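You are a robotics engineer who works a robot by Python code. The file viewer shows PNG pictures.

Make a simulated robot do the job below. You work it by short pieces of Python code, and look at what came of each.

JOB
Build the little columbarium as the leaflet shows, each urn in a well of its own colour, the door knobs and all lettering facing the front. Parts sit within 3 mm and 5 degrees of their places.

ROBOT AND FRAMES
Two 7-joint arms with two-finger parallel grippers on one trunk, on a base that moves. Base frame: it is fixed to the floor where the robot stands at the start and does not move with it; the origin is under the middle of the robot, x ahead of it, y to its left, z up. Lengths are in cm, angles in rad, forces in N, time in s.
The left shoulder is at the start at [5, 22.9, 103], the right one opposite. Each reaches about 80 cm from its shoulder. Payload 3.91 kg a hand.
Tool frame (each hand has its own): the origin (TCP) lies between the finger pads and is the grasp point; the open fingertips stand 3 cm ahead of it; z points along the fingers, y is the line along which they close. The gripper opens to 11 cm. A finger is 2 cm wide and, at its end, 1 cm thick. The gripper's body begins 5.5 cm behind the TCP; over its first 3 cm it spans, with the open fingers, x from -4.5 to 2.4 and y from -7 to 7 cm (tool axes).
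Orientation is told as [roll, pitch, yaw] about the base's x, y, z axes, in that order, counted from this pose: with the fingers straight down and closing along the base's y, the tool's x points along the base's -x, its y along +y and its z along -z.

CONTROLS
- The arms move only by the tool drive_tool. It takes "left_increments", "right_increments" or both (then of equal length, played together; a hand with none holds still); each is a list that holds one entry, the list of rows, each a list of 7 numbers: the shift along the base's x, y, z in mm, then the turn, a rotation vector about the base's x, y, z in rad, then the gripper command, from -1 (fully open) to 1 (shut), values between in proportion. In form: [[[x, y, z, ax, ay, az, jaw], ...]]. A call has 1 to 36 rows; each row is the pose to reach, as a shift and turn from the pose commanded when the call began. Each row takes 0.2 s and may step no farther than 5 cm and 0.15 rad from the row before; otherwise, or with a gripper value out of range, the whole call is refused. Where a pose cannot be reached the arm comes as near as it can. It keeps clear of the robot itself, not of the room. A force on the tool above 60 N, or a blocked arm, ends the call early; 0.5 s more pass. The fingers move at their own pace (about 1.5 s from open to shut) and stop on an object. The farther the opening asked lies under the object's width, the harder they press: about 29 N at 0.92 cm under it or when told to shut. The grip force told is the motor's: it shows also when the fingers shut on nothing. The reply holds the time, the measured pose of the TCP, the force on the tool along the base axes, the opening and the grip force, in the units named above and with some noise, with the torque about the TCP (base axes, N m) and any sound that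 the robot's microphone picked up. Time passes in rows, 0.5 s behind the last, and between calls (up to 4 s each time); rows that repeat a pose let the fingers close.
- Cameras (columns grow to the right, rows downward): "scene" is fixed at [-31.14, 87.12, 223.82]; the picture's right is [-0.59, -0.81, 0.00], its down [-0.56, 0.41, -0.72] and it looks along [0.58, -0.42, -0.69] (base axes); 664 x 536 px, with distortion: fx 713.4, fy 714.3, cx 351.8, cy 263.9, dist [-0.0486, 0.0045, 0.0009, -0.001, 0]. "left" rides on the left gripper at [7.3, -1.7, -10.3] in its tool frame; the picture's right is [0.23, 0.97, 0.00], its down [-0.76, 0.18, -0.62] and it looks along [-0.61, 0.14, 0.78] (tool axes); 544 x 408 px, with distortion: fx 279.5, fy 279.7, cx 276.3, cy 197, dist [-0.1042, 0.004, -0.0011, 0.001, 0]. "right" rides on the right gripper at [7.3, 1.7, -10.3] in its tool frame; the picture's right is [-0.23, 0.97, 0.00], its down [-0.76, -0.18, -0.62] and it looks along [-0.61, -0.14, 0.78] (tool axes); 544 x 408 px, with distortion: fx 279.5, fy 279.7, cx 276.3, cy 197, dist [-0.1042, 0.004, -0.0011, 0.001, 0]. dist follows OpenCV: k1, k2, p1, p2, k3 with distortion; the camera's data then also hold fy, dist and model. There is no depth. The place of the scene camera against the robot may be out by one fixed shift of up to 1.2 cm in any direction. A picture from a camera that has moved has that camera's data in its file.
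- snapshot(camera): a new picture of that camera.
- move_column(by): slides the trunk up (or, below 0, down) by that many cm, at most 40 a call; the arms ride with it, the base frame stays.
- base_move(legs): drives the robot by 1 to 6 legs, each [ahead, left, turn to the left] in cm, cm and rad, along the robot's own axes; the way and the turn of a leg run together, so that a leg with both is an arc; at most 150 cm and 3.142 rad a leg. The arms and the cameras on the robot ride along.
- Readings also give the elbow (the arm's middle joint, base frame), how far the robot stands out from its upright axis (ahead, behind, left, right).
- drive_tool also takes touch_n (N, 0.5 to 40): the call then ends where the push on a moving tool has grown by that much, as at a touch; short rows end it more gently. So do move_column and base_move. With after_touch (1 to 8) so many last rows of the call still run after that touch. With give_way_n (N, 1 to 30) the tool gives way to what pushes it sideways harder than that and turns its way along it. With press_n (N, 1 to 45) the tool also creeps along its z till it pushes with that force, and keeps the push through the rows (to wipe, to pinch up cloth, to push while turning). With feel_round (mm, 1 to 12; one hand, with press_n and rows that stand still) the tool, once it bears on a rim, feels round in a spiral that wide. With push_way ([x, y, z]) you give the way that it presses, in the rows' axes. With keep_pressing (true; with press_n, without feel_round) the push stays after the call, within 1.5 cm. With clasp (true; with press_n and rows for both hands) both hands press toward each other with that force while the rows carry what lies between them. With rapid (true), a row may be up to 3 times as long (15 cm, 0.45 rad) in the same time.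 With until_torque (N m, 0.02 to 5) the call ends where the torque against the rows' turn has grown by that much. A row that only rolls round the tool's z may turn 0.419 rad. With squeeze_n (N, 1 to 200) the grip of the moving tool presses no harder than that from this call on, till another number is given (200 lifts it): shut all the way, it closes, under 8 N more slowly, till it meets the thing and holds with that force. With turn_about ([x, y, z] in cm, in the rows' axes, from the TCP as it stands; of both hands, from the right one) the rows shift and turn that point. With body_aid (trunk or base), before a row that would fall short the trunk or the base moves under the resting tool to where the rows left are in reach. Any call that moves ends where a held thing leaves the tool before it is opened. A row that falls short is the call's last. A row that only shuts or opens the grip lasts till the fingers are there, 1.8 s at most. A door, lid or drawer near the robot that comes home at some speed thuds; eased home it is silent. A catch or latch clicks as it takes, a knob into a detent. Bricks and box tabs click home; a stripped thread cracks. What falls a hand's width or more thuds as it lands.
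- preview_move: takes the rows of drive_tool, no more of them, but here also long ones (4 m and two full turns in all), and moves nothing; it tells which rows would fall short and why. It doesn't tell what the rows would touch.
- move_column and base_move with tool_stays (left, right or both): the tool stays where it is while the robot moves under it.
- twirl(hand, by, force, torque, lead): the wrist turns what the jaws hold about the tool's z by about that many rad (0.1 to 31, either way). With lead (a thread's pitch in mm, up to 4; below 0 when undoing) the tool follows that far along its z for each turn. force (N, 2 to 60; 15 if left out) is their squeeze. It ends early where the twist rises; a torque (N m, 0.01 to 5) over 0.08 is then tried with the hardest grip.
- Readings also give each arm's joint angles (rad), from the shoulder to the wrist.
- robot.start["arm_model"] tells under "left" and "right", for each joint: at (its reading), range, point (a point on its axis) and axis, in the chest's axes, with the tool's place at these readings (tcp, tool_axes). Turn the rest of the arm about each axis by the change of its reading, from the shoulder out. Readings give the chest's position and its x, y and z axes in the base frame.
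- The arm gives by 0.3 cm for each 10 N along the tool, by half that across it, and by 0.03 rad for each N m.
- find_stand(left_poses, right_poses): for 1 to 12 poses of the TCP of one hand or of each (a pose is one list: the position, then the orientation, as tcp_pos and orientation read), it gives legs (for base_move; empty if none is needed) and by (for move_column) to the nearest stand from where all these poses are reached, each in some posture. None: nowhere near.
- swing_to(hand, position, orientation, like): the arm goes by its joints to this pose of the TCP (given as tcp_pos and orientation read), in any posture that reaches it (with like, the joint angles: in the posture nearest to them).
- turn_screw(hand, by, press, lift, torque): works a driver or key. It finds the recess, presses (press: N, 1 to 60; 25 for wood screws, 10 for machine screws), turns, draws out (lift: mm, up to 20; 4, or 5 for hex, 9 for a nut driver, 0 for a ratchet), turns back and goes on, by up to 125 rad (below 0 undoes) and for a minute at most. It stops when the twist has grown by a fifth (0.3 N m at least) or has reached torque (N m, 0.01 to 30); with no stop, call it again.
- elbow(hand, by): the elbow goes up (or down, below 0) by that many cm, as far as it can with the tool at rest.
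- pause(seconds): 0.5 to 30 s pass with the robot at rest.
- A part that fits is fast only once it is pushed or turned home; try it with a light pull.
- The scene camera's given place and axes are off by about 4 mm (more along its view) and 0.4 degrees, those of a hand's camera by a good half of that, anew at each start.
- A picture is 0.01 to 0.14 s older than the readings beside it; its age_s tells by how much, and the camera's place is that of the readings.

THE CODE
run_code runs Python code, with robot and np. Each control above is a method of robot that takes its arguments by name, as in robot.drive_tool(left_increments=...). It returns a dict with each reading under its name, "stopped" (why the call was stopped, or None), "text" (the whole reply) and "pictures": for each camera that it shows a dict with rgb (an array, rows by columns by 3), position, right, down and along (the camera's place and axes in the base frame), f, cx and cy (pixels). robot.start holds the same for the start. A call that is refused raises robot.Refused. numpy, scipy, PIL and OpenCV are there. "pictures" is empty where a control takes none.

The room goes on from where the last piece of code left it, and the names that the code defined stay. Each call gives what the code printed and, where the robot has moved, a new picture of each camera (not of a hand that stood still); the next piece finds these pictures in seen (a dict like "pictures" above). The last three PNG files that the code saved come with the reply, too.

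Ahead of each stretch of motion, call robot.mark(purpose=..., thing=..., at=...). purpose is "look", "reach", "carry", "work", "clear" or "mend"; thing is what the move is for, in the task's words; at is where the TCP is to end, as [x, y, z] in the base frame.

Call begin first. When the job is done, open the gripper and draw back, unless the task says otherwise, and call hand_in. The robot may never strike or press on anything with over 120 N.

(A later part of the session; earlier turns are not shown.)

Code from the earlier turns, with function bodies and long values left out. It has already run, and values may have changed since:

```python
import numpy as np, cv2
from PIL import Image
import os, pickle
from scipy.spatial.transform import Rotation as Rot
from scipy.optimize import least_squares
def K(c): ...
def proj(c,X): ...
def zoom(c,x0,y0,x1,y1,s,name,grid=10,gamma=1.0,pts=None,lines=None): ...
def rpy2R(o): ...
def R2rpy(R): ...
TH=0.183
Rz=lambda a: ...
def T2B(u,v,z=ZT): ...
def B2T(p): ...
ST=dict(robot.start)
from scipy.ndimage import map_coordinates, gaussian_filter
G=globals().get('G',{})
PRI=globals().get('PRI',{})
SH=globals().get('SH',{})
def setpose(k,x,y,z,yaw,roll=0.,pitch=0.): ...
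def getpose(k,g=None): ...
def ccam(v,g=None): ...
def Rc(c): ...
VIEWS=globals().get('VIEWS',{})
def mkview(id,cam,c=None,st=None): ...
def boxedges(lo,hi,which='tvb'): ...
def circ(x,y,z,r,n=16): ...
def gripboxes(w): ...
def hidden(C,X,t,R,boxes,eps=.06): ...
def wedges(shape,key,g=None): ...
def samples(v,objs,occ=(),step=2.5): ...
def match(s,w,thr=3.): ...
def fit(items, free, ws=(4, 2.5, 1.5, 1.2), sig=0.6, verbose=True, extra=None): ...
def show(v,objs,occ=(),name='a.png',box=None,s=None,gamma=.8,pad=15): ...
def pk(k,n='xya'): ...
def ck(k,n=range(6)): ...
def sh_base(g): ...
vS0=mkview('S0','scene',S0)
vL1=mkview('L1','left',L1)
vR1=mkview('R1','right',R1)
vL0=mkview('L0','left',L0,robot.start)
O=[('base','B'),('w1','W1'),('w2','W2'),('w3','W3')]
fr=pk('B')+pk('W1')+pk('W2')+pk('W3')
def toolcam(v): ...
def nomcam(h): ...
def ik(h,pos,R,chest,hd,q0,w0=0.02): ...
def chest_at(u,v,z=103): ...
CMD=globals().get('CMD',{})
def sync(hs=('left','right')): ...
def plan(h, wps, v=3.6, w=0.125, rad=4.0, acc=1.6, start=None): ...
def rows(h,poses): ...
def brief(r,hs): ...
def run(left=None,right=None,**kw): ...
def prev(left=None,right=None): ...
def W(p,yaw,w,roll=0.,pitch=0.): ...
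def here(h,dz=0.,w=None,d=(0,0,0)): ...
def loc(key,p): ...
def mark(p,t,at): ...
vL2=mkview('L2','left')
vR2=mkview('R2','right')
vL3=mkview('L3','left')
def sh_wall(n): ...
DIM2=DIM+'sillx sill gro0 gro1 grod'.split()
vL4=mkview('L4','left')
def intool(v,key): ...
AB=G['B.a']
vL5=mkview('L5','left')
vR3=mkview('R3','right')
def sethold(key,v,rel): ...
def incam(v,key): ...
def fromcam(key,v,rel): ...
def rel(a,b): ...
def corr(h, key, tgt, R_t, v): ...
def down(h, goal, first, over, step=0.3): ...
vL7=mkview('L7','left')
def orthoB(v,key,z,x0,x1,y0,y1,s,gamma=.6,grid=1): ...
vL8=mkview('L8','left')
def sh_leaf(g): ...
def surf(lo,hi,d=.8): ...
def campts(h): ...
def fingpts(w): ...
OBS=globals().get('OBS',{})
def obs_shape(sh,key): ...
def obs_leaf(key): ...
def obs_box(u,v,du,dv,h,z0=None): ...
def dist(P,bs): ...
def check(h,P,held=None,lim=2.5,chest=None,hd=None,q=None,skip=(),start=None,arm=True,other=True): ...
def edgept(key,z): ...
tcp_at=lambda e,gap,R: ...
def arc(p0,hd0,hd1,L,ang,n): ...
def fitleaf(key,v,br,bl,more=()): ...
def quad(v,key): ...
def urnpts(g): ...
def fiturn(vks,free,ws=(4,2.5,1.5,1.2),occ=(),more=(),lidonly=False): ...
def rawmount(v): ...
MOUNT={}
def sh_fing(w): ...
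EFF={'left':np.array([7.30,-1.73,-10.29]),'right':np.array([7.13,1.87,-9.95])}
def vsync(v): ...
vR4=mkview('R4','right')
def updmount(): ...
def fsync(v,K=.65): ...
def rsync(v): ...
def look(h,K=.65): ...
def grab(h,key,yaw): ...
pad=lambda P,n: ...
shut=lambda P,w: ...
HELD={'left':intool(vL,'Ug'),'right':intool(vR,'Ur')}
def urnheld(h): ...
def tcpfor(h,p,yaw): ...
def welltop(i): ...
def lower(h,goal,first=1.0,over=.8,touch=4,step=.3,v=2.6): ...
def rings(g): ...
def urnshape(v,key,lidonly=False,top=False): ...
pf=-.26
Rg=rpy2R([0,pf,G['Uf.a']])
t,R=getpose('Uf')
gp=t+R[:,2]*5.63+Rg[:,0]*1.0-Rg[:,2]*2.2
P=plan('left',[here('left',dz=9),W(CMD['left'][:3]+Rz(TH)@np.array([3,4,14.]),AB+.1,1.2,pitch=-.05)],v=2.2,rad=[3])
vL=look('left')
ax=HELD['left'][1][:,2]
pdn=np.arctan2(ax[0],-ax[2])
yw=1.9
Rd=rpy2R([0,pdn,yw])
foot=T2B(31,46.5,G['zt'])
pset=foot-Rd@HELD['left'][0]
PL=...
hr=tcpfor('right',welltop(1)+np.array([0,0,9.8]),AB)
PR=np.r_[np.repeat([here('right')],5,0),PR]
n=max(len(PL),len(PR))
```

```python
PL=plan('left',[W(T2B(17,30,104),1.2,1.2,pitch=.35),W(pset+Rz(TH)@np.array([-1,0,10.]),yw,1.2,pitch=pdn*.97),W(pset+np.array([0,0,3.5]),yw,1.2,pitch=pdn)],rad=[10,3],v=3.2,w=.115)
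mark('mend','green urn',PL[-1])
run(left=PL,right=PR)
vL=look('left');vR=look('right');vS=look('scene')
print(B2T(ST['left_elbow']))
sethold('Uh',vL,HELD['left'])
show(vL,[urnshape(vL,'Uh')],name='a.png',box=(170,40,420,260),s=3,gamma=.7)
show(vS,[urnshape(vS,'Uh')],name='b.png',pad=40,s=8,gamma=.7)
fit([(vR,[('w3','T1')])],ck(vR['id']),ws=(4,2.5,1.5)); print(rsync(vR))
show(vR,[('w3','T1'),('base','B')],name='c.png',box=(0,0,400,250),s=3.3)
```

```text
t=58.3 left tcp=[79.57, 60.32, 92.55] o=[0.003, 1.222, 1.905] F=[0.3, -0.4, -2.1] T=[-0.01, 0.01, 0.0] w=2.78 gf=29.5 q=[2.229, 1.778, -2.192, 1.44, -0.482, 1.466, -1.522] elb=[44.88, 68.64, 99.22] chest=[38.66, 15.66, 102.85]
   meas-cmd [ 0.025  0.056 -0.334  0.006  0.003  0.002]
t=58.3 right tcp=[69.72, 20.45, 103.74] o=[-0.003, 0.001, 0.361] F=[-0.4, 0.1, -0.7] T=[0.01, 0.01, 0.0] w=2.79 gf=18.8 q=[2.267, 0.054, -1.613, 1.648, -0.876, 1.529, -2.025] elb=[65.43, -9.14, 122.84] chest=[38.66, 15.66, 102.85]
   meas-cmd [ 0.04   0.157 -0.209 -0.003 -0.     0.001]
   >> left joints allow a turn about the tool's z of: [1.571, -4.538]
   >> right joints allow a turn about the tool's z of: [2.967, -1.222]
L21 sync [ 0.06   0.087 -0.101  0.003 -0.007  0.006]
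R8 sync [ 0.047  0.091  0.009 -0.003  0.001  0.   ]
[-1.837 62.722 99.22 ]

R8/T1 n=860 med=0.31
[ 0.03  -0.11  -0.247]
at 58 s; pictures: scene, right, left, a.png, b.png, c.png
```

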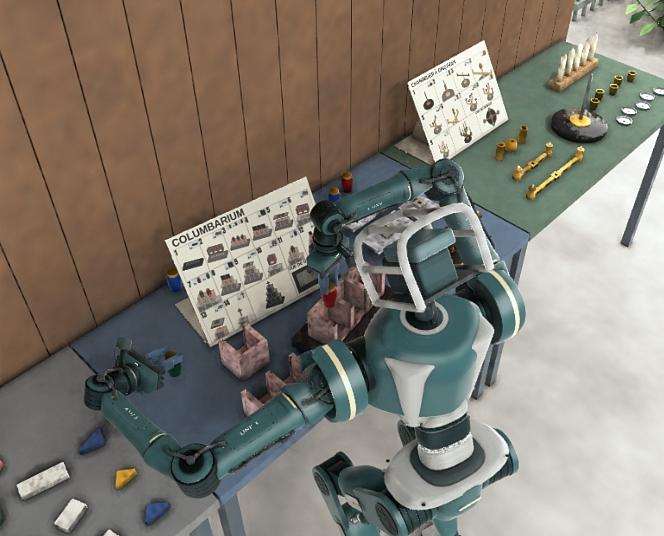

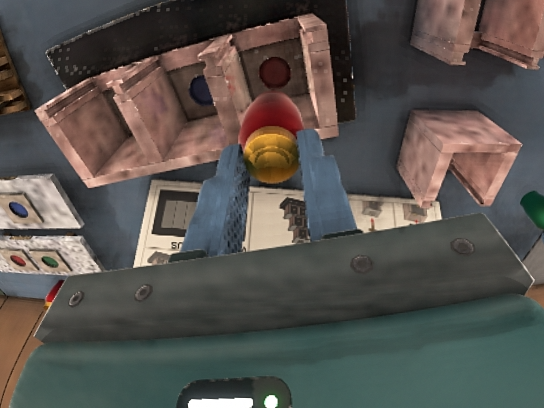

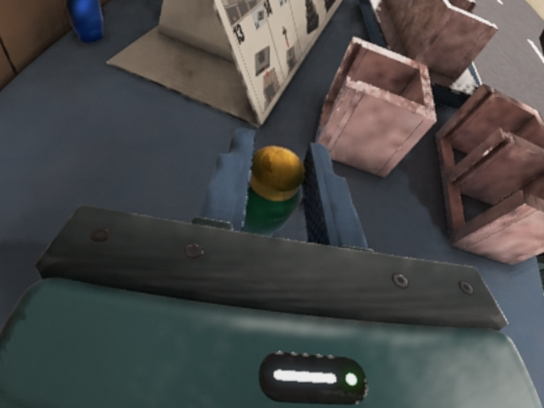

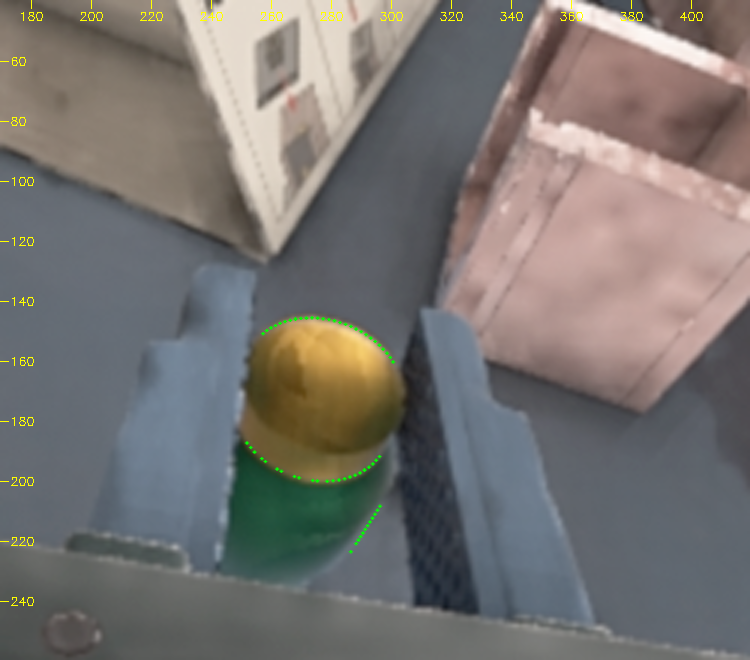

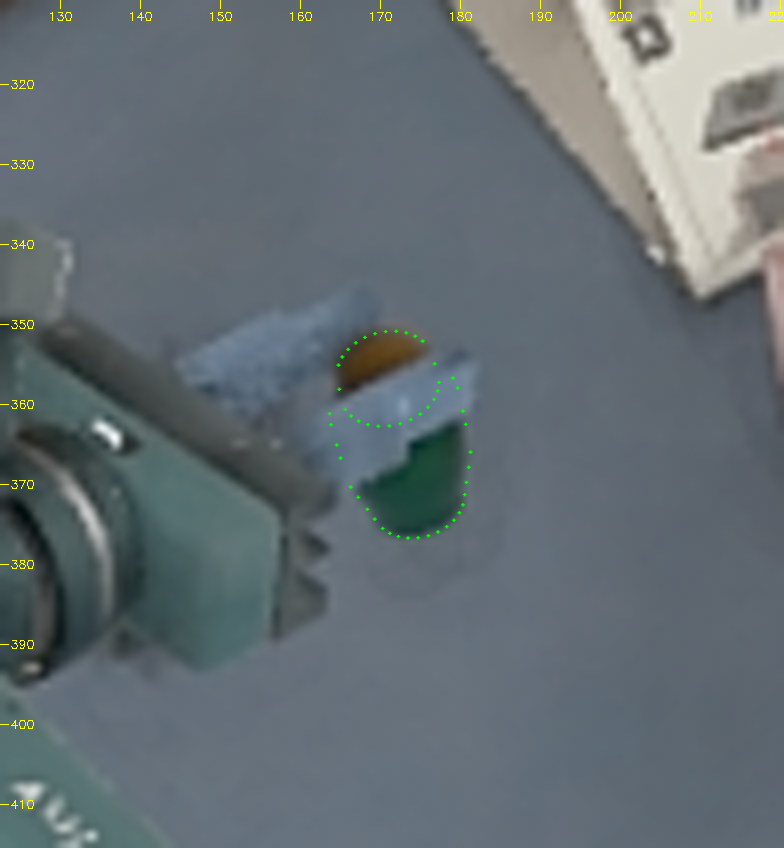

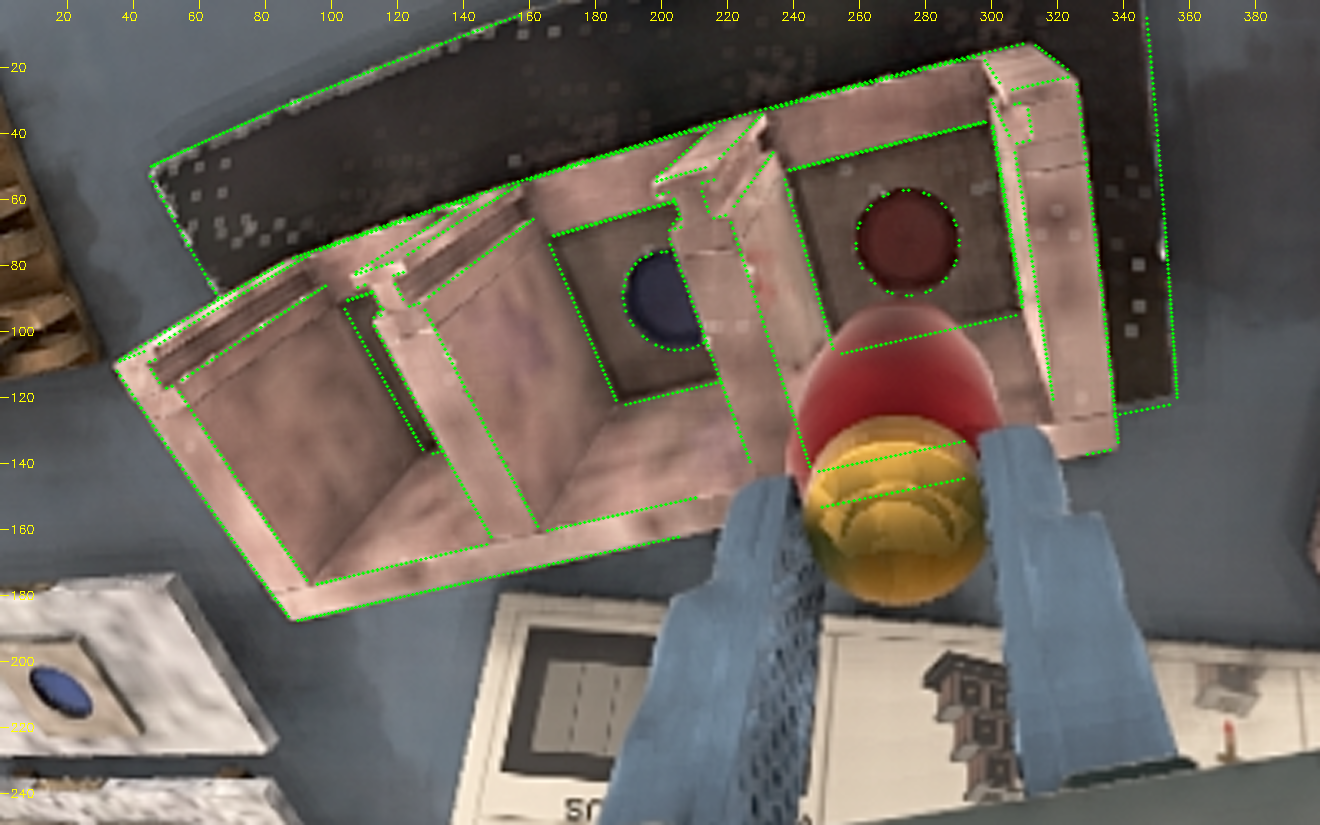

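```python
G.update(bh=2.45,padz=3.45)
def sh_base(g):
    lo,hi=(-g['bf'],-g['bw'],0),(g['bb'],g['bw'],g['bh']); E=boxedges(lo,hi);B=[(lo,hi)]
    for i in(-1,0,1):
        y=i*g['pitch']; lo,hi=(-g['padx']/2,y-g['pady']/2,g['bh']),(g['padx']/2,y+g['pady']/2,g['padz'])
        E+=boxedges(lo,hi,'t')+circ(g['wellx'],y,hi[2],g['wellr']);B.append((lo,hi))
    return E,B
SH['base']=sh_base; G['padz']=3.3
def maskurn(v,h):
    t=v['tcp']+v['Rt']@HELD[h][0]; R=v['Rt']@HELD[h][1]; uv=proj(ccam(v),urnpts(G)@R.T+t); c=uv.mean(0); d=uv-c
    v['mask']=[cv2.convexHull((uv+3*d/np.linalg.norm(d,axis=1)[:,None]).astype(np.float32)).reshape(-1,2)]
maskurn(vR,'right'); maskurn(VIEWS['L20'],'left');maskurn(VIEWS['L19'],'left')
for k in('L14','L15'): VIEWS[k]['mask']=[[(244,110),(262,88),(298,88),(314,120),(314,182),(248,182)]]
VIEWS['L17']['mask']=[[(272,0),(338,0),(334,60),(304,128),(254,128),(260,30)]]; VIEWS['L18']['mask']=[[(236,140),(255,118),(302,118),(304,180),(280,214),(236,214)]]
maskurn(VIEWS['R6'],'right')
O1=[('w3','T1'),('base','B'),('w1','W1'),('w2','W2')]
IT2=[(vS0,O),(vL1,O),(vR1,O[:1]),(vL2,O),(vR2,O[:1]),(vL3,O),(vL4,[('w3','W3g')]),(vL5,[('w3','H'),('base','B')]),(vL7,O1[:2])]+[(VIEWS[k],O1) for k in('L14','L15','L17','L18','L20','L21','R8')]
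VWS=[it[0]['id'] for it in IT2 if it[0]['cam']!='scene']
for k in VWS:
    for i in range(3): PRI[f'{k}.{i}']=(0.,.1)
import time; t0=time.time()
free=fr+pk('W3g')+pk('H','xyzarp')+pk('T1','xyza')+DIM2+['padz']+ck('scene')+ck('left')+ck('right')+sum([ck(k) for k in VWS],[]); free.remove('padh')
fit(IT2,free,ws=(2,1.3)); print(time.time()-t0)
print(rel('T1','B')); print({k:np.round([G[x] for x in ck(k,range(3))],2).tolist() for k in VWS})
```

```text
B.x=72.209(0.068) B.y=13.383(0.064) B.a=0.359(0.001) W1.x=75.355(0.072) W1.y=42.091(0.057) W1.a=3.310(0.002) W2.x=59.662(0.062) W2.y=41.347(0.054) W2.a=3.322(0.002) W3.x=78.496(0.078) W3.y=58.378(0.065) W3.a=1.755(0.002) W3g.x=78.420(0.096) W3g.y=58.414(0.093) W3g.a=1.756(0.002) H.x=71.933(0.066) H.y=12.982(0.067) H.z=86.070(0.093) H.a=0.363(0.002) H.r=0.002(0.001) H.p=0.001(0.002) T1.x=71.980(0.065) T1.y=13.330(0.066) T1.z=84.979(0.090) T1.a=0.359(0.001) zt=82.003(0.090) pitch=7.413(0.013) padx=5.534(0.017) pady=5.940(0.018) wellr=1.525(0.009) wellx=-0.022(0.013) bh=2.678(0.029) bf=8.470(0.018) bb=6.978(0.028) bw=14.945(0.027) wh=8.499(0.018) wt=1.383(0.004) wback=3.996(0.016) wtb=0.979(0.010) sillx=2.425(0.008) sill=0.011(0.019) gro0=3.213(0.005) gro1=3.936(0.007) grod=0.385(0.006) padz=3.394(0.031) scene.0=0.163(0.400) scene.1=-0.443(0.413) scene.2=-0.365(0.320) scene.3=0.000(0.002) scene.4=-0.002(0.002) scene.5=0.005(0.002) left.0=-0.182(0.072) left.1=0.035(0.064) left.2=-0.113(0.086) left.3=0.002(0.001) left.4=0.004(0.001) left.5=-0.002(0.001) right.0=0.106(0.090) right.1=-0.161(0.093) right.2=0.115(0.107) right.3=0.004(0.002) right.4=-0.006(0.001) right.5=-0.000(0.001)
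S0/B n=274 med=0.21 | S0/W1 n=109 med=0.17 | S0/W2 n=189 med=0.15 | S0/W3 n=238 med=0.15 | L1/B n=520 med=0.30 | L1/W1 n=179 med=0.19 | L1/W2 n=399 med=0.17 | L1/W3 n=82 med=0.25 | R1/B n=298 med=0.22 | L2/B n=201 med=0.33 | L2/W1 n=270 med=0.19 | L2/W3 n=540 med=0.24 | R2/B n=415 med=0.25 | L3/W2 n=105 med=0.28 | L3/W3 n=943 med=0.22 | L4/W3g n=1152 med=0.24 | L5/H n=1175 med=0.23 | L5/B n=256 med=0.44 | L7/T1 n=920 med=0.23 | L7/B n=354 med=0.25 | L14/T1 n=673 med=0.22 | L14/B n=288 med=0.30 | L14/W1 n=159 med=0.15 | L14/W2 n=32 med=0.15 | L15/T1 n=733 med=0.27 | L15/B n=256 med=0.28 | L15/W1 n=6 med=0.19 | L17/T1 n=684 med=0.28 | L17/B n=239 med=0.33 | L17/W1 n=9 med=0.09 | L18/T1 n=268 med=0.23 | L18/B n=234 med=0.43 | L18/W2 n=44 med=0.27 | L20/T1 n=533 med=0.20 | L20/B n=449 med=0.32 | L20/W1 n=53 med=0.34 | L20/W2 n=183 med=0.25 | L21/T1 n=103 med=0.49 | L21/B n=62 med=0.68 | L21/W1 n=327 med=0.24 | L21/W2 n=370 med=0.19 | R8/T1 n=707 med=0.22 | R8/B n=295 med=0.28 | R8/W1 n=242 med=0.18 | R8/W2 n=156 med=0.22
74.83500814437866
(array([-0.233,  0.031,  2.976]), array([ 0.,  0., -0.]))
{'L1': [0.04, -0.05, 0.05], 'R1': [0.04, -0.05, 0.0], 'L2': [-0.05, -0.01, 0.03], 'R2': [0.03, 0.06, 0.04], 'L3': [0.0, 0.0, 0.02], 'L4': [-0.01, -0.01, -0.03], 'L5': [0.09, -0.08, 0.04], 'L7': [-0.01, -0.02, 0.0], 'L14': [0.03, 0.08, -0.09], 'L15': [0.04, 0.02, 0.06], 'L17': [-0.0, 0.05, -0.02], 'L18': [-0.2, 0.04, -0.05], 'L20': [-0.0, -0.03, 0.04], 'L21': [0.04, 0.01, -0.08], 'R8': [-0.05, -0.05, -0.01]}
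at 58 s; pictures: none, as the robot has not moved
```

```python
G.update(sill=.53,sillx=2.53); G['T1.z']=84.88; free.remove('sill')
fit(IT2,free,ws=(1.6,1.2)); print(rel('T1','B'))
print({k:np.round([G[x] for x in ck(k,range(3))],2).tolist() for k in VWS})
show(VIEWS['L18'],O1[:2],name='a.png',box=(160,30,544,260),s=3.4,gamma=.7)
def inhand(v,key='Uh',h=None,free='xyz'):
    h=v['cam']; m=v.pop('mask',None); sethold(key,v,HELD[h])
    fiturn([(v,key)],pk(key,free),ws=(3,2,1.5,1.2)); 
    if m: v['mask']=m
    return intool(v,key)
for k in('R5','R6','R8'): print(k,inhand(VIEWS[k])[0])
print(HELD['right'][0])
show(vR,[urnshape(vR,'Uh')],name='b.png',pad=12,s=8,gamma=.7)
```

```text
B.x=72.220(0.068) B.y=13.376(0.065) B.a=0.359(0.001) W1.x=75.363(0.072) W1.y=42.093(0.057) W1.a=3.310(0.002) W2.x=59.655(0.062) W2.y=41.329(0.054) W2.a=3.323(0.002) W3.x=78.522(0.078) W3.y=58.383(0.065) W3.a=1.756(0.002) W3g.x=78.425(0.096) W3g.y=58.409(0.093) W3g.a=1.756(0.002) H.x=71.937(0.066) H.y=12.977(0.067) H.z=86.086(0.093) H.a=0.363(0.002) H.r=0.001(0.001) H.p=0.001(0.002) T1.x=71.980(0.065) T1.y=13.320(0.066) T1.z=84.985(0.090) T1.a=0.359(0.001) zt=82.004(0.090) pitch=7.410(0.013) padx=5.535(0.017) pady=5.939(0.018) wellr=1.523(0.009) wellx=-0.023(0.013) bh=2.676(0.029) bf=8.471(0.018) bb=6.984(0.028) bw=14.947(0.027) wh=8.501(0.018) wt=1.383(0.004) wback=3.995(0.016) wtb=0.977(0.010) sillx=2.536(0.006) gro0=3.208(0.005) gro1=3.937(0.007) grod=0.385(0.006) padz=3.395(0.031) scene.0=0.309(0.399) scene.1=-0.516(0.413) scene.2=-0.433(0.320) scene.3=0.000(0.002) scene.4=-0.002(0.002) scene.5=0.005(0.002) left.0=-0.184(0.072) left.1=0.023(0.064) left.2=-0.120(0.086) left.3=0.003(0.001) left.4=0.004(0.001) left.5=-0.001(0.001) right.0=0.091(0.090) right.1=-0.179(0.093) right.2=0.114(0.107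) right.3=0.005(0.002) right.4=-0.006(0.001) right.5=-0.000(0.001)
S0/B n=273 med=0.20 | S0/W1 n=110 med=0.17 | S0/W2 n=191 med=0.16 | S0/W3 n=237 med=0.14 | L1/B n=518 med=0.28 | L1/W1 n=180 med=0.19 | L1/W2 n=394 med=0.18 | L1/W3 n=82 med=0.24 | R1/B n=294 med=0.24 | L2/B n=201 med=0.38 | L2/W1 n=269 med=0.18 | L2/W3 n=537 med=0.22 | R2/B n=409 med=0.28 | L3/W2 n=129 med=0.33 | L3/W3 n=939 med=0.22 | L4/W3g n=1146 med=0.24 | L5/H n=1166 med=0.22 | L5/B n=253 med=0.22 | L7/T1 n=1018 med=0.26 | L7/B n=343 med=0.24 | L14/T1 n=707 med=0.25 | L14/B n=286 med=0.27 | L14/W1 n=157 med=0.14 | L14/W2 n=32 med=0.17 | L15/T1 n=809 med=0.30 | L15/B n=255 med=0.24 | L15/W1 n=6 med=0.29 | L17/T1 n=722 med=0.29 | L17/B n=235 med=0.23 | L17/W1 n=9 med=0.16 | L18/T1 n=255 med=0.15 | L18/B n=207 med=0.35 | L18/W2 n=44 med=0.30 | L20/T1 n=579 med=0.22 | L20/B n=447 med=0.34 | L20/W1 n=52 med=0.33 | L20/W2 n=184 med=0.25 | L21/T1 n=98 med=0.46 | L21/B n=57 med=0.73 | L21/W1 n=326 med=0.25 | L21/W2 n=366 med=0.16 | R8/T1 n=744 med=0.24 | R8/B n=290 med=0.28 | R8/W1 n=240 med=0.15 | R8/W2 n=156 med=0.16
(array([-0.244,  0.032,  2.981]), array([ 0.,  0., -0.]))
{'L1': [0.03, -0.07, 0.04], 'R1': [0.04, -0.05, 0.01], 'L2': [-0.03, -0.01, 0.02], 'R2': [0.04, 0.05, 0.04], 'L3': [-0.0, -0.0, 0.03], 'L4': [-0.01, -0.01, -0.02], 'L5': [0.09, -0.07, 0.03], 'L7': [-0.01, -0.02, 0.0], 'L14': [0.03, 0.08, -0.09], 'L15': [0.04, 0.03, 0.05], 'L17': [-0.01, 0.06, -0.03], 'L18': [-0.2, 0.03, -0.04], 'L20': [-0.0, -0.03, 0.04], 'L21': [0.04, 0.01, -0.08], 'R8': [-0.05, -0.05, -0.02]}
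Uh.x=84.020(0.043) Uh.y=-32.584(0.030) Uh.z=82.076(0.090)
R5/Uh n=62 med=0.13
R5 [ 0.124 -0.082  8.723]
Uh.x=75.927(0.040) Uh.y=-18.829(0.024) Uh.z=96.068(0.080)
R6/Uh n=64 med=0.13
R6 [ 0.145 -0.084  8.69 ]
Uh.x=69.607(0.044) Uh.y=20.211(0.017) Uh.z=95.322(0.083)
R8/Uh n=63 med=0.18
R8 [0.154 0.023 8.389]
[ 0.037 -0.032  8.723]
at 58 s; pictures: a.png
```

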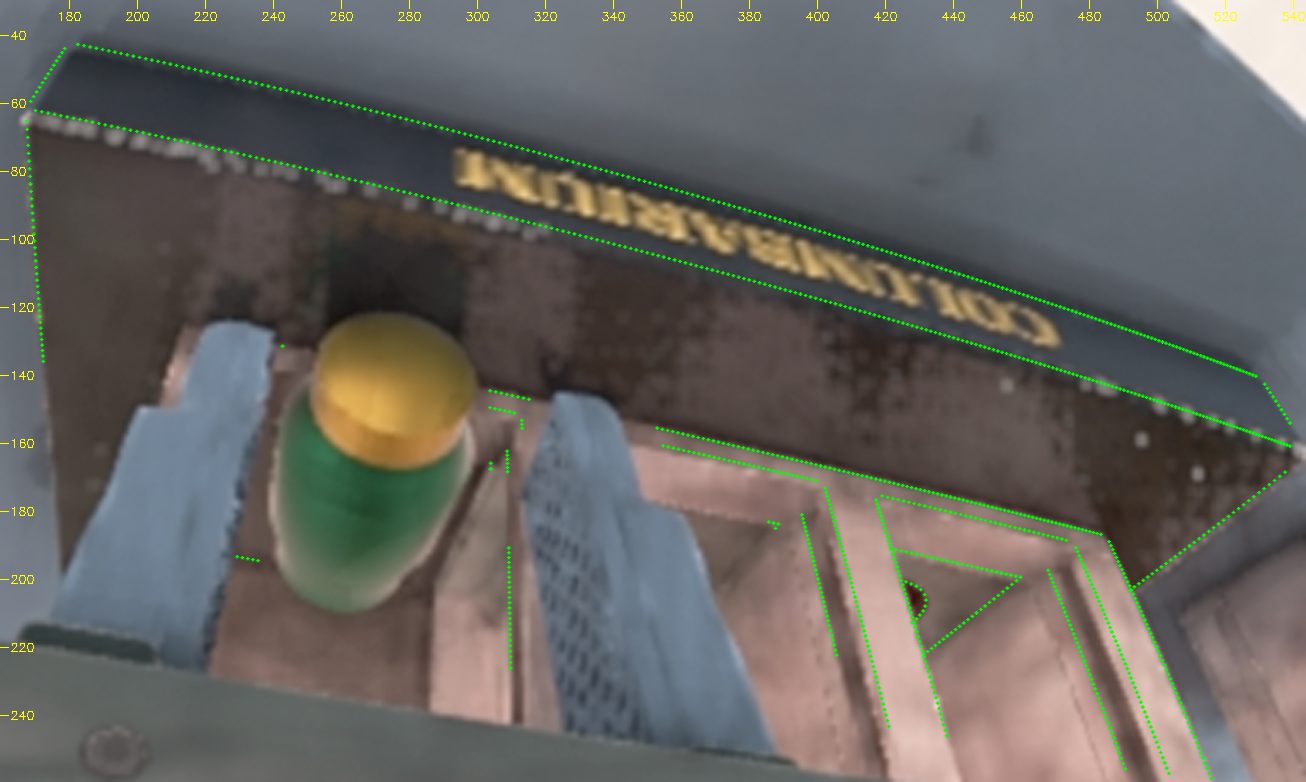

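```python
updmount()
for h,vs in(('left',[vL0,vL1,vL2,vL3,vL8]),('right',[vR1,vR2,vR3,vR4])):
    its=[]
    for v in vs:
        u=dict(v); u.update(id=v['id']+'t',cam=h+'T',position=MOUNT[h][0],R0=MOUNT[h][1],tcp=np.array([1e3,0,0]),Rt=np.eye(3)); SH['f'+v['id']]=sh_fing(v['w']); its.append((u,[('f'+v['id'],'Z')]))
        u['mask']=[[(0,200),(544,262),(544,408),(0,408)]] if h=='left' else [[(0,262),(544,200),(544,408),(0,408)]]
    for i in range(3,6): G[f'{h}T.{i}']=G[f'{h}.{i}']
    fit(its,ck(h+'T',range(3)),ws=(3,2,1.5),verbose=False); print(h,ccam(its[0][0])['position'],'world-fit',MOUNT[h][0]+np.array([G[f'{h}.{i}'] for i in range(3)])@MOUNT[h][1])
    EFF[h]=ccam(its[0][0])['position']+np.array([0,0,-.09])
def settool(v):
    h=v['cam']; R=Rot.from_rotvec([G[f"{v['id']}.{i}"] for i in(3,4,5)]).as_matrix()@v['R0']; v['Rt']=R.T@MOUNT[h][1]; v['tcp']=ccam(v)['position']-v['Rt']@EFF[h]
def rsync(v):
    h=v['cam']; settool(v); o=R2rpy(v['Rt']); o[2]+=2*np.pi*np.round((CMD[h][5]-o[2])/(2*np.pi)); d=np.r_[v['tcp'],o]-CMD[h]; CMD[h]=np.r_[v['tcp'],o]; return d
def inhand(v,key='Uh',free='xyz'):
    h=v['cam']; settool(v); m=v.pop('mask',None); sethold(key,v,HELD[h])
    for w in(3,2,1.5,1.2): fit([(v,[urnshape(v,key)])],pk(key,free),ws=(w,),verbose=False)
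    if m: v['mask']=m
    return intool(v,key)
hs=[inhand(VIEWS[k]) for k in('R5','R6','R8')]; print([x[0] for x in hs]); HELD['right']=(np.mean([x[0] for x in hs],0),hs[0][1])
sv=HELD['left']; HELD['left']=(np.array([.14,0,8.73]),np.diag([-1.,1,-1])); print([inhand(VIEWS[k])[0] for k in('L13','L14','L15')]); print('green at touch',rel('Uh','B')[0]); HELD['left']=sv
print(rsync(vR),rsync(vL))
```

```text
left [  7.292  -1.778 -10.225] world-fit [  7.428  -1.866 -10.461]
right [ 7.158  1.823 -9.844] world-fit [  7.247   1.731 -10.105]
[array([ 0.025, -0.018,  8.657]), array([ 0.042, -0.014,  8.628]), array([ 0.066, -0.007,  8.552])]
[array([ 0.072, -0.014,  8.821]), array([ 0.103, -0.04 ,  8.718]), array([ 0.123, -0.039,  8.671])]
green at touch [ 0.088 -7.481  3.611]
[-0.093 -0.002  0.162 -0.    -0.     0.   ] [-0.065  0.009  0.027  0.     0.001 -0.001]
at 58 s; pictures: none, as the robot has not moved
```

```python
AB=G['B.a']; RB=getpose('B')[1]
def welltop(i): return loc('B',(G['wellx'],i*G['pitch'],3.5))
foot=T2B(31,46.5,G['zt']); Rd=rpy2R([0,pdn,yw]); pset=foot-Rd@HELD['left'][0]
gr=W(tcpfor('right',welltop(1)+np.array([0,0,.4]),AB),AB,1.5); b=gr.copy(); b[2]=CMD['right'][2]-1
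mark('mend','green urn',pset)
run(left=plan('left',[W(pset+np.array([0,0,.7]),yw,1.2,pitch=pdn)],v=1),right=plan('right',[b,gr],rad=[.5],v=2.6,acc=1.4))
c0=CMD['left'].copy(); z0=ST['left_tcp_pos'][2]
r=run(left=[here('left',dz=-d) for d in np.arange(.25,1.6,.25)],touch_n=3); print('down',z0-ST['left_tcp_pos'][2])
CMD['left']=c0+np.r_[0,0,ST['left_tcp_pos'][2]-z0,0,0,0]
vL=look('left');vR=look('right');vS=look('scene')
sethold('Uh',vL,HELD['left']); print('green foot z',G['Uh.z']-G['zt'],getpose('Uh')[1][:,2])
show(vS,[urnshape(vS,'Uh')],name='b.png',pad=30,s=8,gamma=.7)
show(vL,[urnshape(vL,'Uh')],name='a.png',box=(200,100,360,260),s=4,gamma=.7)
def sh_rim(g):
    a=np.linspace(np.pi-1.25,np.pi+1.25,13); P=[(g['wellr']*1.003*np.cos(t),g['wellr']*1.003*np.sin(t),0) for t in a]; return list(zip(P[:-1],P[1:])),[]
SH['rim']=sh_rim
def urnoff(v,ref,well,name='c.png'):
    h=v['cam']; maskurn(v,h); fit([(v,ref)],ck(v['id']),ws=(3,2,1.3),verbose=False); rsync(v); v.pop('mask')
    print('in hand now',inhand(v)[0],'was',HELD[h][0]); sethold('Uh',v,HELD[h]); d=(getpose('Uh')[0]-well)@RB; print('foot - well',d)
    setpose('Rim',*well,AB); c=proj(ccam(v),well).round().astype(int)
    show(v,[('rim','Rim'),urnshape(v,'Uh')],name='t.png',box=(c[0]-40,c[1]-35,c[0]+40,c[1]+35),s=8,gamma=.55); a=np.array(Image.open('t.png'))
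    zoom(v,c[0]-40,c[1]-35,c[0]+40,c[1]+35,8,'t.png',gamma=.55); Image.fromarray(np.hstack([a,np.array(Image.open('t.png'))])).save(name); os.remove('t.png')
    return d
d=urnoff(vR,[('w3','T1')],welltop(1))
```

```text
t=59.8 left tcp=[79.65, 60.22, 89.92] o=[-0.01, 1.227, 1.889] F=[0.2, -0.5, -1.2] T=[0.02, 0.04, 0.03] w=2.78 gf=28.3 q=[2.04, 1.749, -2.147, 1.428, -0.393, 1.414, -1.651] elb=[45.08, 68.77, 100.57] chest=[38.47, 15.54, 102.78]
   meas-cmd [ 0.105 -0.044 -0.092  0.003 -0.002 -0.002]
t=59.8 right tcp=[69.69, 20.41, 94.24] o=[0.001, -0.005, 0.36] F=[-0.7, -0.9, -0.2] T=[0.0, -0.01, 0.02] w=2.79 gf=18.3 q=[2.15, 0.038, -1.737, 1.806, -1.028, 1.323, -1.936] elb=[67.64, -8.98, 119.7] chest=[38.47, 15.54, 102.78]
   meas-cmd [ 0.058  0.077 -0.276  0.003 -0.004  0.001]
   >> left joints allow a turn about the tool's z of: [1.396, -4.712]
   >> right joints allow a turn about the tool's z of: [3.316, -1.222]
t=61.2 left tcp=[79.55, 60.32, 89.26] o=[-0.011, 1.228, 1.893] F=[0.1, 0.1, -0.1] T=[-0.01, -0.02, 0.02] w=2.78 gf=29.2 q=[2.028, 1.74, -2.166, 1.415, -0.377, 1.408, -1.681] elb=[45.42, 68.9, 100.28] chest=[38.47, 15.53, 102.78]
   meas-cmd [ 0.005  0.056  0.748  0.002 -0.003  0.003]
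STOPPED: stopped in row 5 (left hand): the force on the tool changed by as much as was asked; the commanded pose now lies on the row's line, as far along as the tool got
   >> left joints allow a turn about the tool's z of: [1.396, -4.712]
   >> stopped in row 5 (left hand): the force on the tool changed by as much as was asked; the commanded pose now lies on the row's line, as far along as the tool got
down 0.6599999999999966
L22 sync [ 0.108  0.124  0.002 -0.014 -0.001 -0.01 ]
R9 sync [-0.026 -0.046 -0.03   0.002 -0.005  0.001]
green foot z 0.04032914451592262 [-0.016 -0.007  1.   ]
in hand now [ 0.066 -0.001  8.548] was [ 0.044 -0.013  8.612]
foot - well [-0.013 -0.054  0.3  ]
at 61 s; pictures: scene, right, left, b.png, a.png, c.png
```

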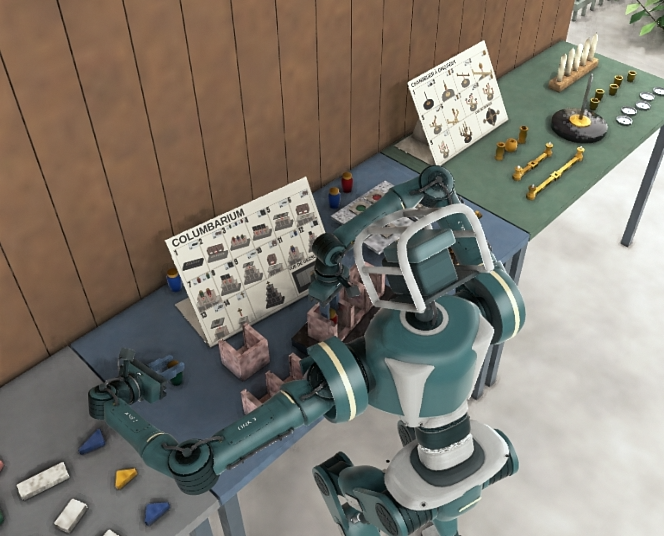

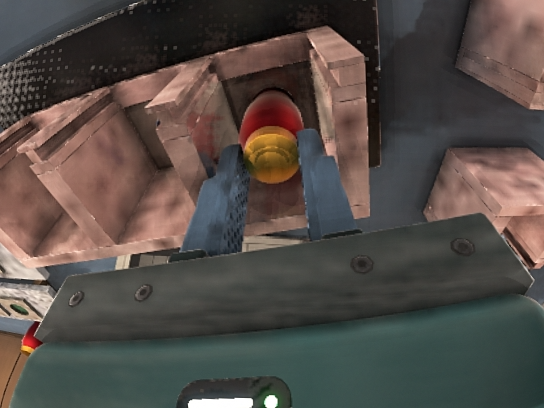

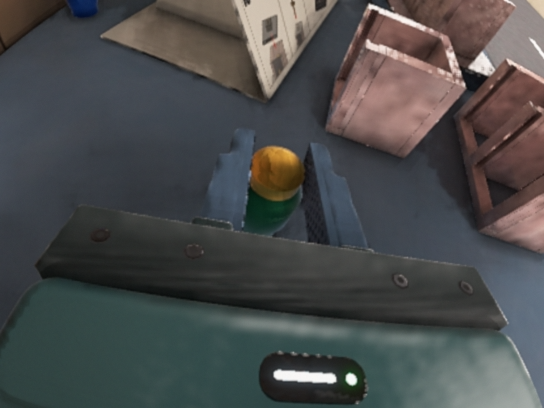

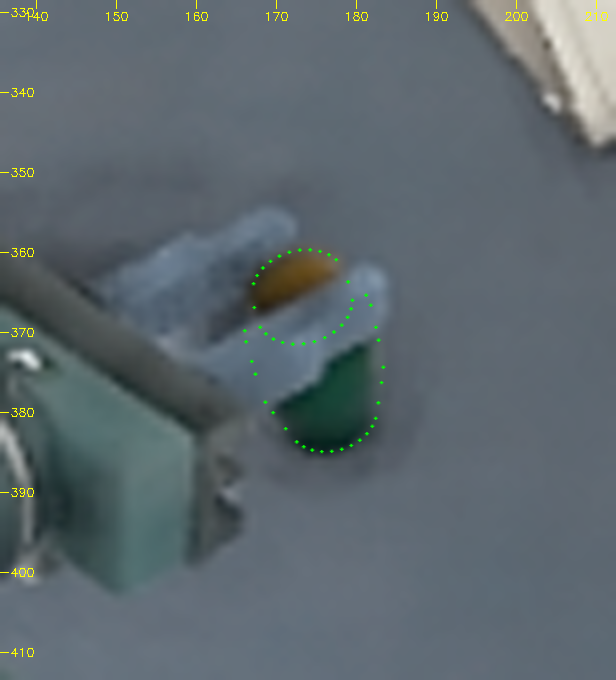

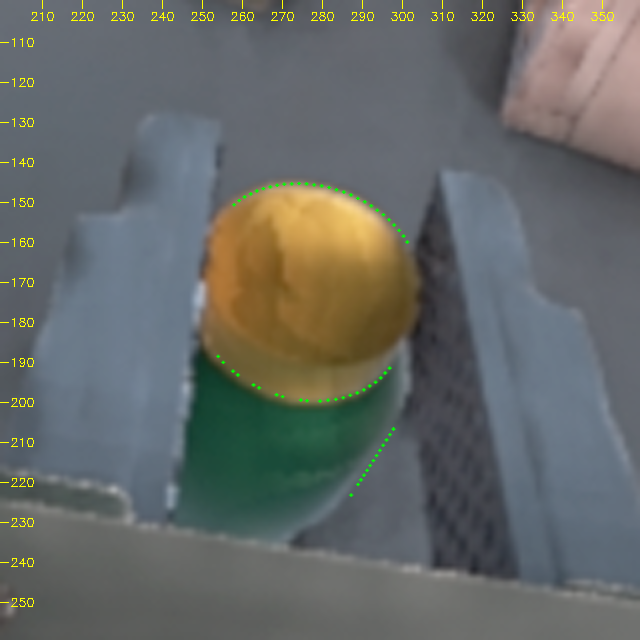

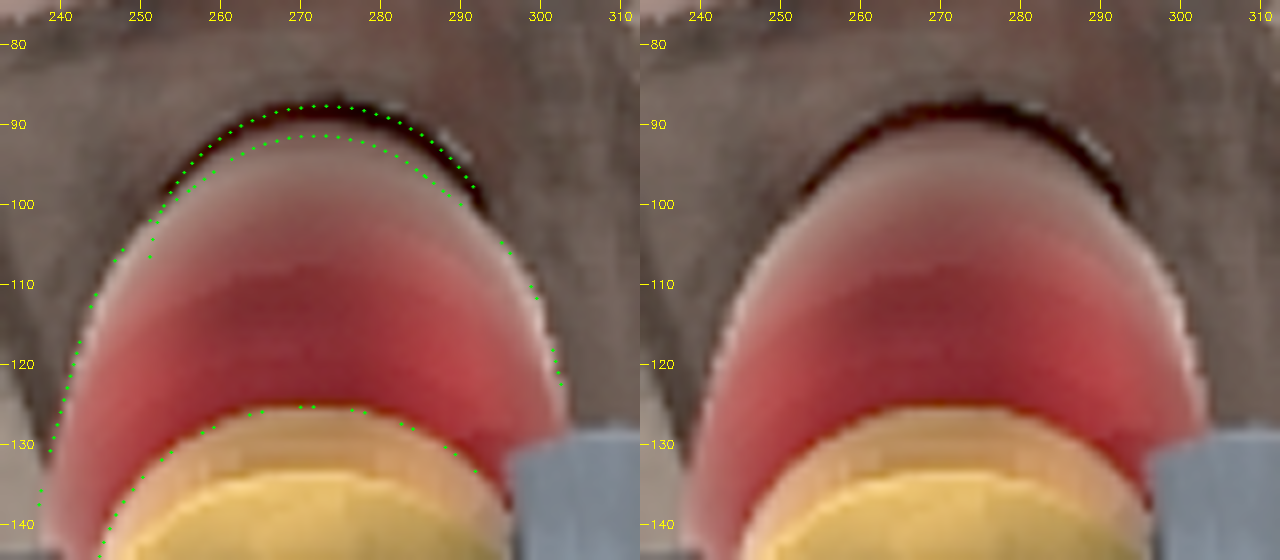

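```python
def gap(v,foot,well,verbose=True):
    # radial profiles round the front of the well: outer edge (rim) and inner edge (foot) of the dark crescent
    c=ccam(v); img=(v['rgb'].astype(float)/255).mean(2); rr=np.arange(.9,2.0,.01); A=np.pi+np.radians(np.arange(-60,61,7.5)); zr=well[2]-.08; rim=[];ft=[]
    for a in A:
        pr=0
        for da in(-.05,0,.05):
            X=np.array([well[0],well[1],zr])+np.outer(rr,RB@np.array([np.cos(a+da),np.sin(a+da),0])); uv=proj(c,X); pr=pr+map_coordinates(img,[uv[:,1],uv[:,0]],order=3)/3
        w=(rr>1.15)&(rr<1.7); j=np.argmin(np.where(w,pr,9)); lo=pr[j]; ho=pr[j:j+28].max(); hi=pr[max(0,j-28):j+1].max()
        if min(ho,hi)<lo*1.25+.01: continue
        jo=j+np.argmax(pr[j:]>(lo+ho)/2); ji=j-np.argmax(pr[j::-1]>(lo+hi)/2); e=RB@np.array([np.cos(a),np.sin(a),0]); o=np.array([well[0],well[1],zr])
        rim.append(o+e*rr[jo]); p=o+e*rr[ji]; ft.append(c['position']+(p-c['position'])*(max(foot[2],zr)-c['position'][2])/(zr-c['position'][2]))
    out=[]
    for Pts,r0 in((rim,1.55),(ft,1.37)):
        Q=((np.array(Pts)-well)@RB)[:,:2]; s=least_squares(lambda x:np.hypot(*(Q-x).T)-r0,[0,0],loss='soft_l1',f_scale=.03); out.append(s.x)
    if verbose: print(len(rim),'rays; rim',out[0],'foot',out[1],'foot-rim',out[1]-out[0])
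    return out[1]-out[0]
gap(VIEWS['L15'],welltop(-1),welltop(-1))
sethold('Uh',vR,HELD['right']); gap(vR,getpose('Uh')[0],welltop(1))
```

```text
16 rays; rim [ 0.024 -0.022] foot [ 0.116 -0.06 ] foot-rim [ 0.092 -0.039]
15 rays; rim [-0.033 -0.017] foot [-0.108 -0.025] foot-rim [-0.075 -0.007]
at 61 s; pictures: none, as the robot has not moved
```

```python
def sink(h,d,depth,touch=3,step=.15):
    sh=-RB@np.r_[d[:2],0]; n=int(np.ceil(depth/step)); c0=CMD[h].copy(); z0=ST[h+'_tcp_pos'][2]
    r=run(**{h:[here(h,d=sh)]+[here(h,dz=-depth*i/n,d=sh) for i in range(1,n+1)]},touch_n=touch)
    dz=ST[h+'_tcp_pos'][2]-z0; print('went down',round(-dz,2))
    if r['stopped']: CMD[h]=c0+np.r_[sh[:2],dz,0,0,0]
mark('carry','red urn',CMD['right'][:3]-np.array([0,0,.7]))
sink('right',np.array([-.04,-.03]),1.3)
vR=look('right'); d=urnoff(vR,[('w3','T1')],welltop(1)); gap(vR,getpose('Uh')[0],welltop(1))
```

```text
t=63.5 right tcp=[69.75, 20.32, 93.65] o=[0.001, -0.003, 0.36] F=[-0.6, 0.0, -0.1] T=[0.02, 0.03, -0.03] w=2.79 gf=18.5 q=[2.136, 0.033, -1.749, 1.812, -1.044, 1.309, -1.929] elb=[67.95, -8.7, 119.26] chest=[38.46, 15.53, 102.78]
   meas-cmd [ 0.129  0.036  0.534 -0.002  0.003 -0.   ]
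STOPPED: stopped in row 9 (right hand): the force on the tool changed by as much as was asked; the commanded pose now lies on the row's line, as far along as the tool got
   >> right joints allow a turn about the tool's z of: [3.316, -1.222]
   >> stopped in row 9 (right hand): the force on the tool changed by as much as was asked; the commanded pose now lies on the row's line, as far along as the tool got
went down 0.6
R10 sync [ 0.06  -0.002 -0.063 -0.001  0.002 -0.001]
in hand now [0.065 0.    8.542] was [ 0.044 -0.013  8.612]
foot - well [ 0.006 -0.05  -0.483]
8 rays; rim [-0.276 -0.101] foot [-0.185 -0.03 ] foot-rim [0.091 0.071]
at 64 s; pictures: scene, right, c.png
```

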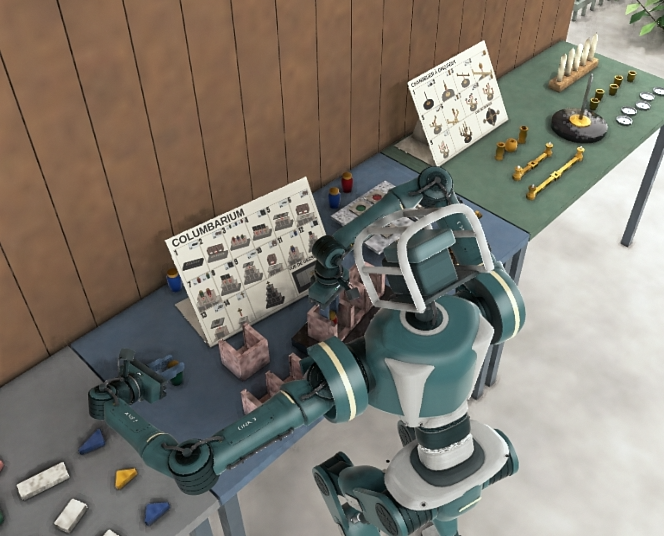

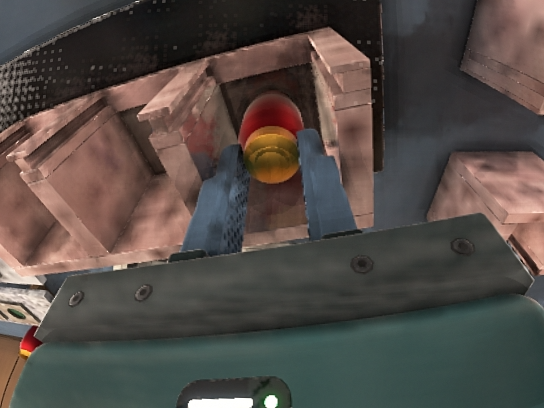

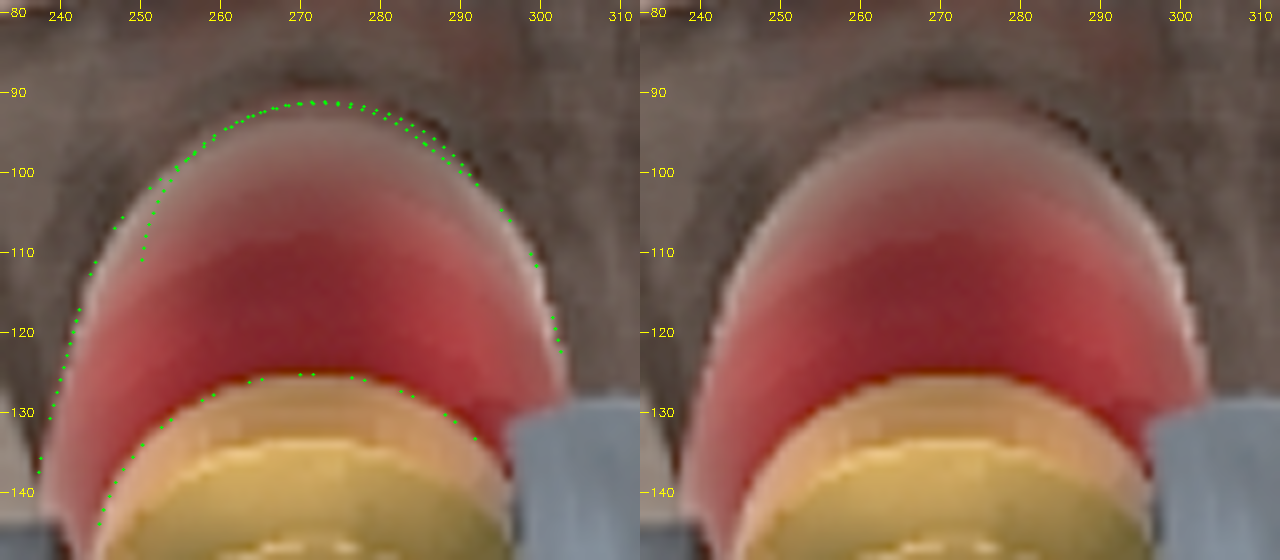

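```python
sethold('Ug',vL,HELD['left']); fg=getpose('Ug')[0]-np.array([0,0,G['zt']]); 
t=vL['tcp']+vL['Rt']@HELD['left'][0]; setpose('Ug',t[0],t[1],0,0)
ZG=5.62+3.0
pu=getpose('Ug')[0]+np.array([0,0,ZG+3.5])
oL=here('left',w=4.8); oR=here('right',w=3.55)
PL=np.r_[[oL],plan('left',[W(CMD['left'][:3]+np.array([0,0,3.5]),yw-.15,4.8,pitch=.95),W(pu,.75,4.6)],start=oL,rad=[2],w=.12)]
PR=np.r_[[oR],plan('right',[here('right',dz=7,w=3.55),W(T2B(17,-24,104),.1,4.6)],start=oR,rad=[2.5],v=3.2)]
OBS['green']=obs_box(*B2T(pu)[:2],1.9,1.9,6.6)
check('left',PL,other=False);check('right',PR,other=False); prev(left=PL,right=PR)
mark('mend','green urn',pu)
run(left=PL,right=PR)
vL=look('left');vR=look('right');vS=look('scene')
fiturn([(vL,'Ug')],pk('Ug','xy'))
show(vL,[urnshape(vL,'Ug')],name='a.png',pad=40,s=4); zoom(vS,290,270,390,370,9,'b.png',gamma=.7)
```

```text
left 17 rows; near: {('finger', 'green'): (-0.78, 0)} ik err 0.0 q end [ 2.216  1.455 -1.943  1.76  -1.449  1.821 -2.001]
right 16 rows; near: {('finger', 'w3'): (0.25, 2)} ik err 0.0 q end [ 2.24   0.876 -1.815  1.708 -1.114  1.789 -2.496]
17 rows: every row is in reach
t=72.2 left tcp=[80.29, 58.76, 93.92] o=[0.001, 0.001, 0.749] F=[0.3, 0.7, 0.8] T=[-0.03, -0.01, -0.04] w=4.68 gf=0.0 q=[2.122, 1.461, -1.847, 1.766, -1.456, 1.827, -1.995] elb=[52.96, 68.11, 105.34] chest=[38.55, 15.62, 102.83]
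   meas-cmd [ 0.028 -0.049 -0.204  0.     0.001 -0.001]
t=72.2 right tcp=[79.25, -13.04, 103.88] o=[0.0, 0.007, 0.097] F=[0.8, -0.9, 0.5] T=[0.0, 0.01, 0.01] w=4.5 gf=0.0 q=[2.22, 0.876, -1.791, 1.707, -1.121, 1.801, -2.485] elb=[56.7, -31.64, 115.42] chest=[38.55, 15.62, 102.83]
   meas-cmd [ 0.066  0.166 -0.12  -0.001  0.007 -0.003]
   >> left joints allow a turn about the tool's z of: [0.873, -4.887]
   >> right joints allow a turn about the tool's z of: [5.76, -0.524]
L23 sync [-0.003 -0.089 -0.049  0.001  0.001 -0.001]
R11 sync [-0.     0.064  0.022 -0.     0.005 -0.003]
Ug.x=80.417(0.019) Ug.y=58.934(0.017)
L23/Ug n=71 med=0.13
at 72 s; pictures: scene, right, left, a.png, b.png
```

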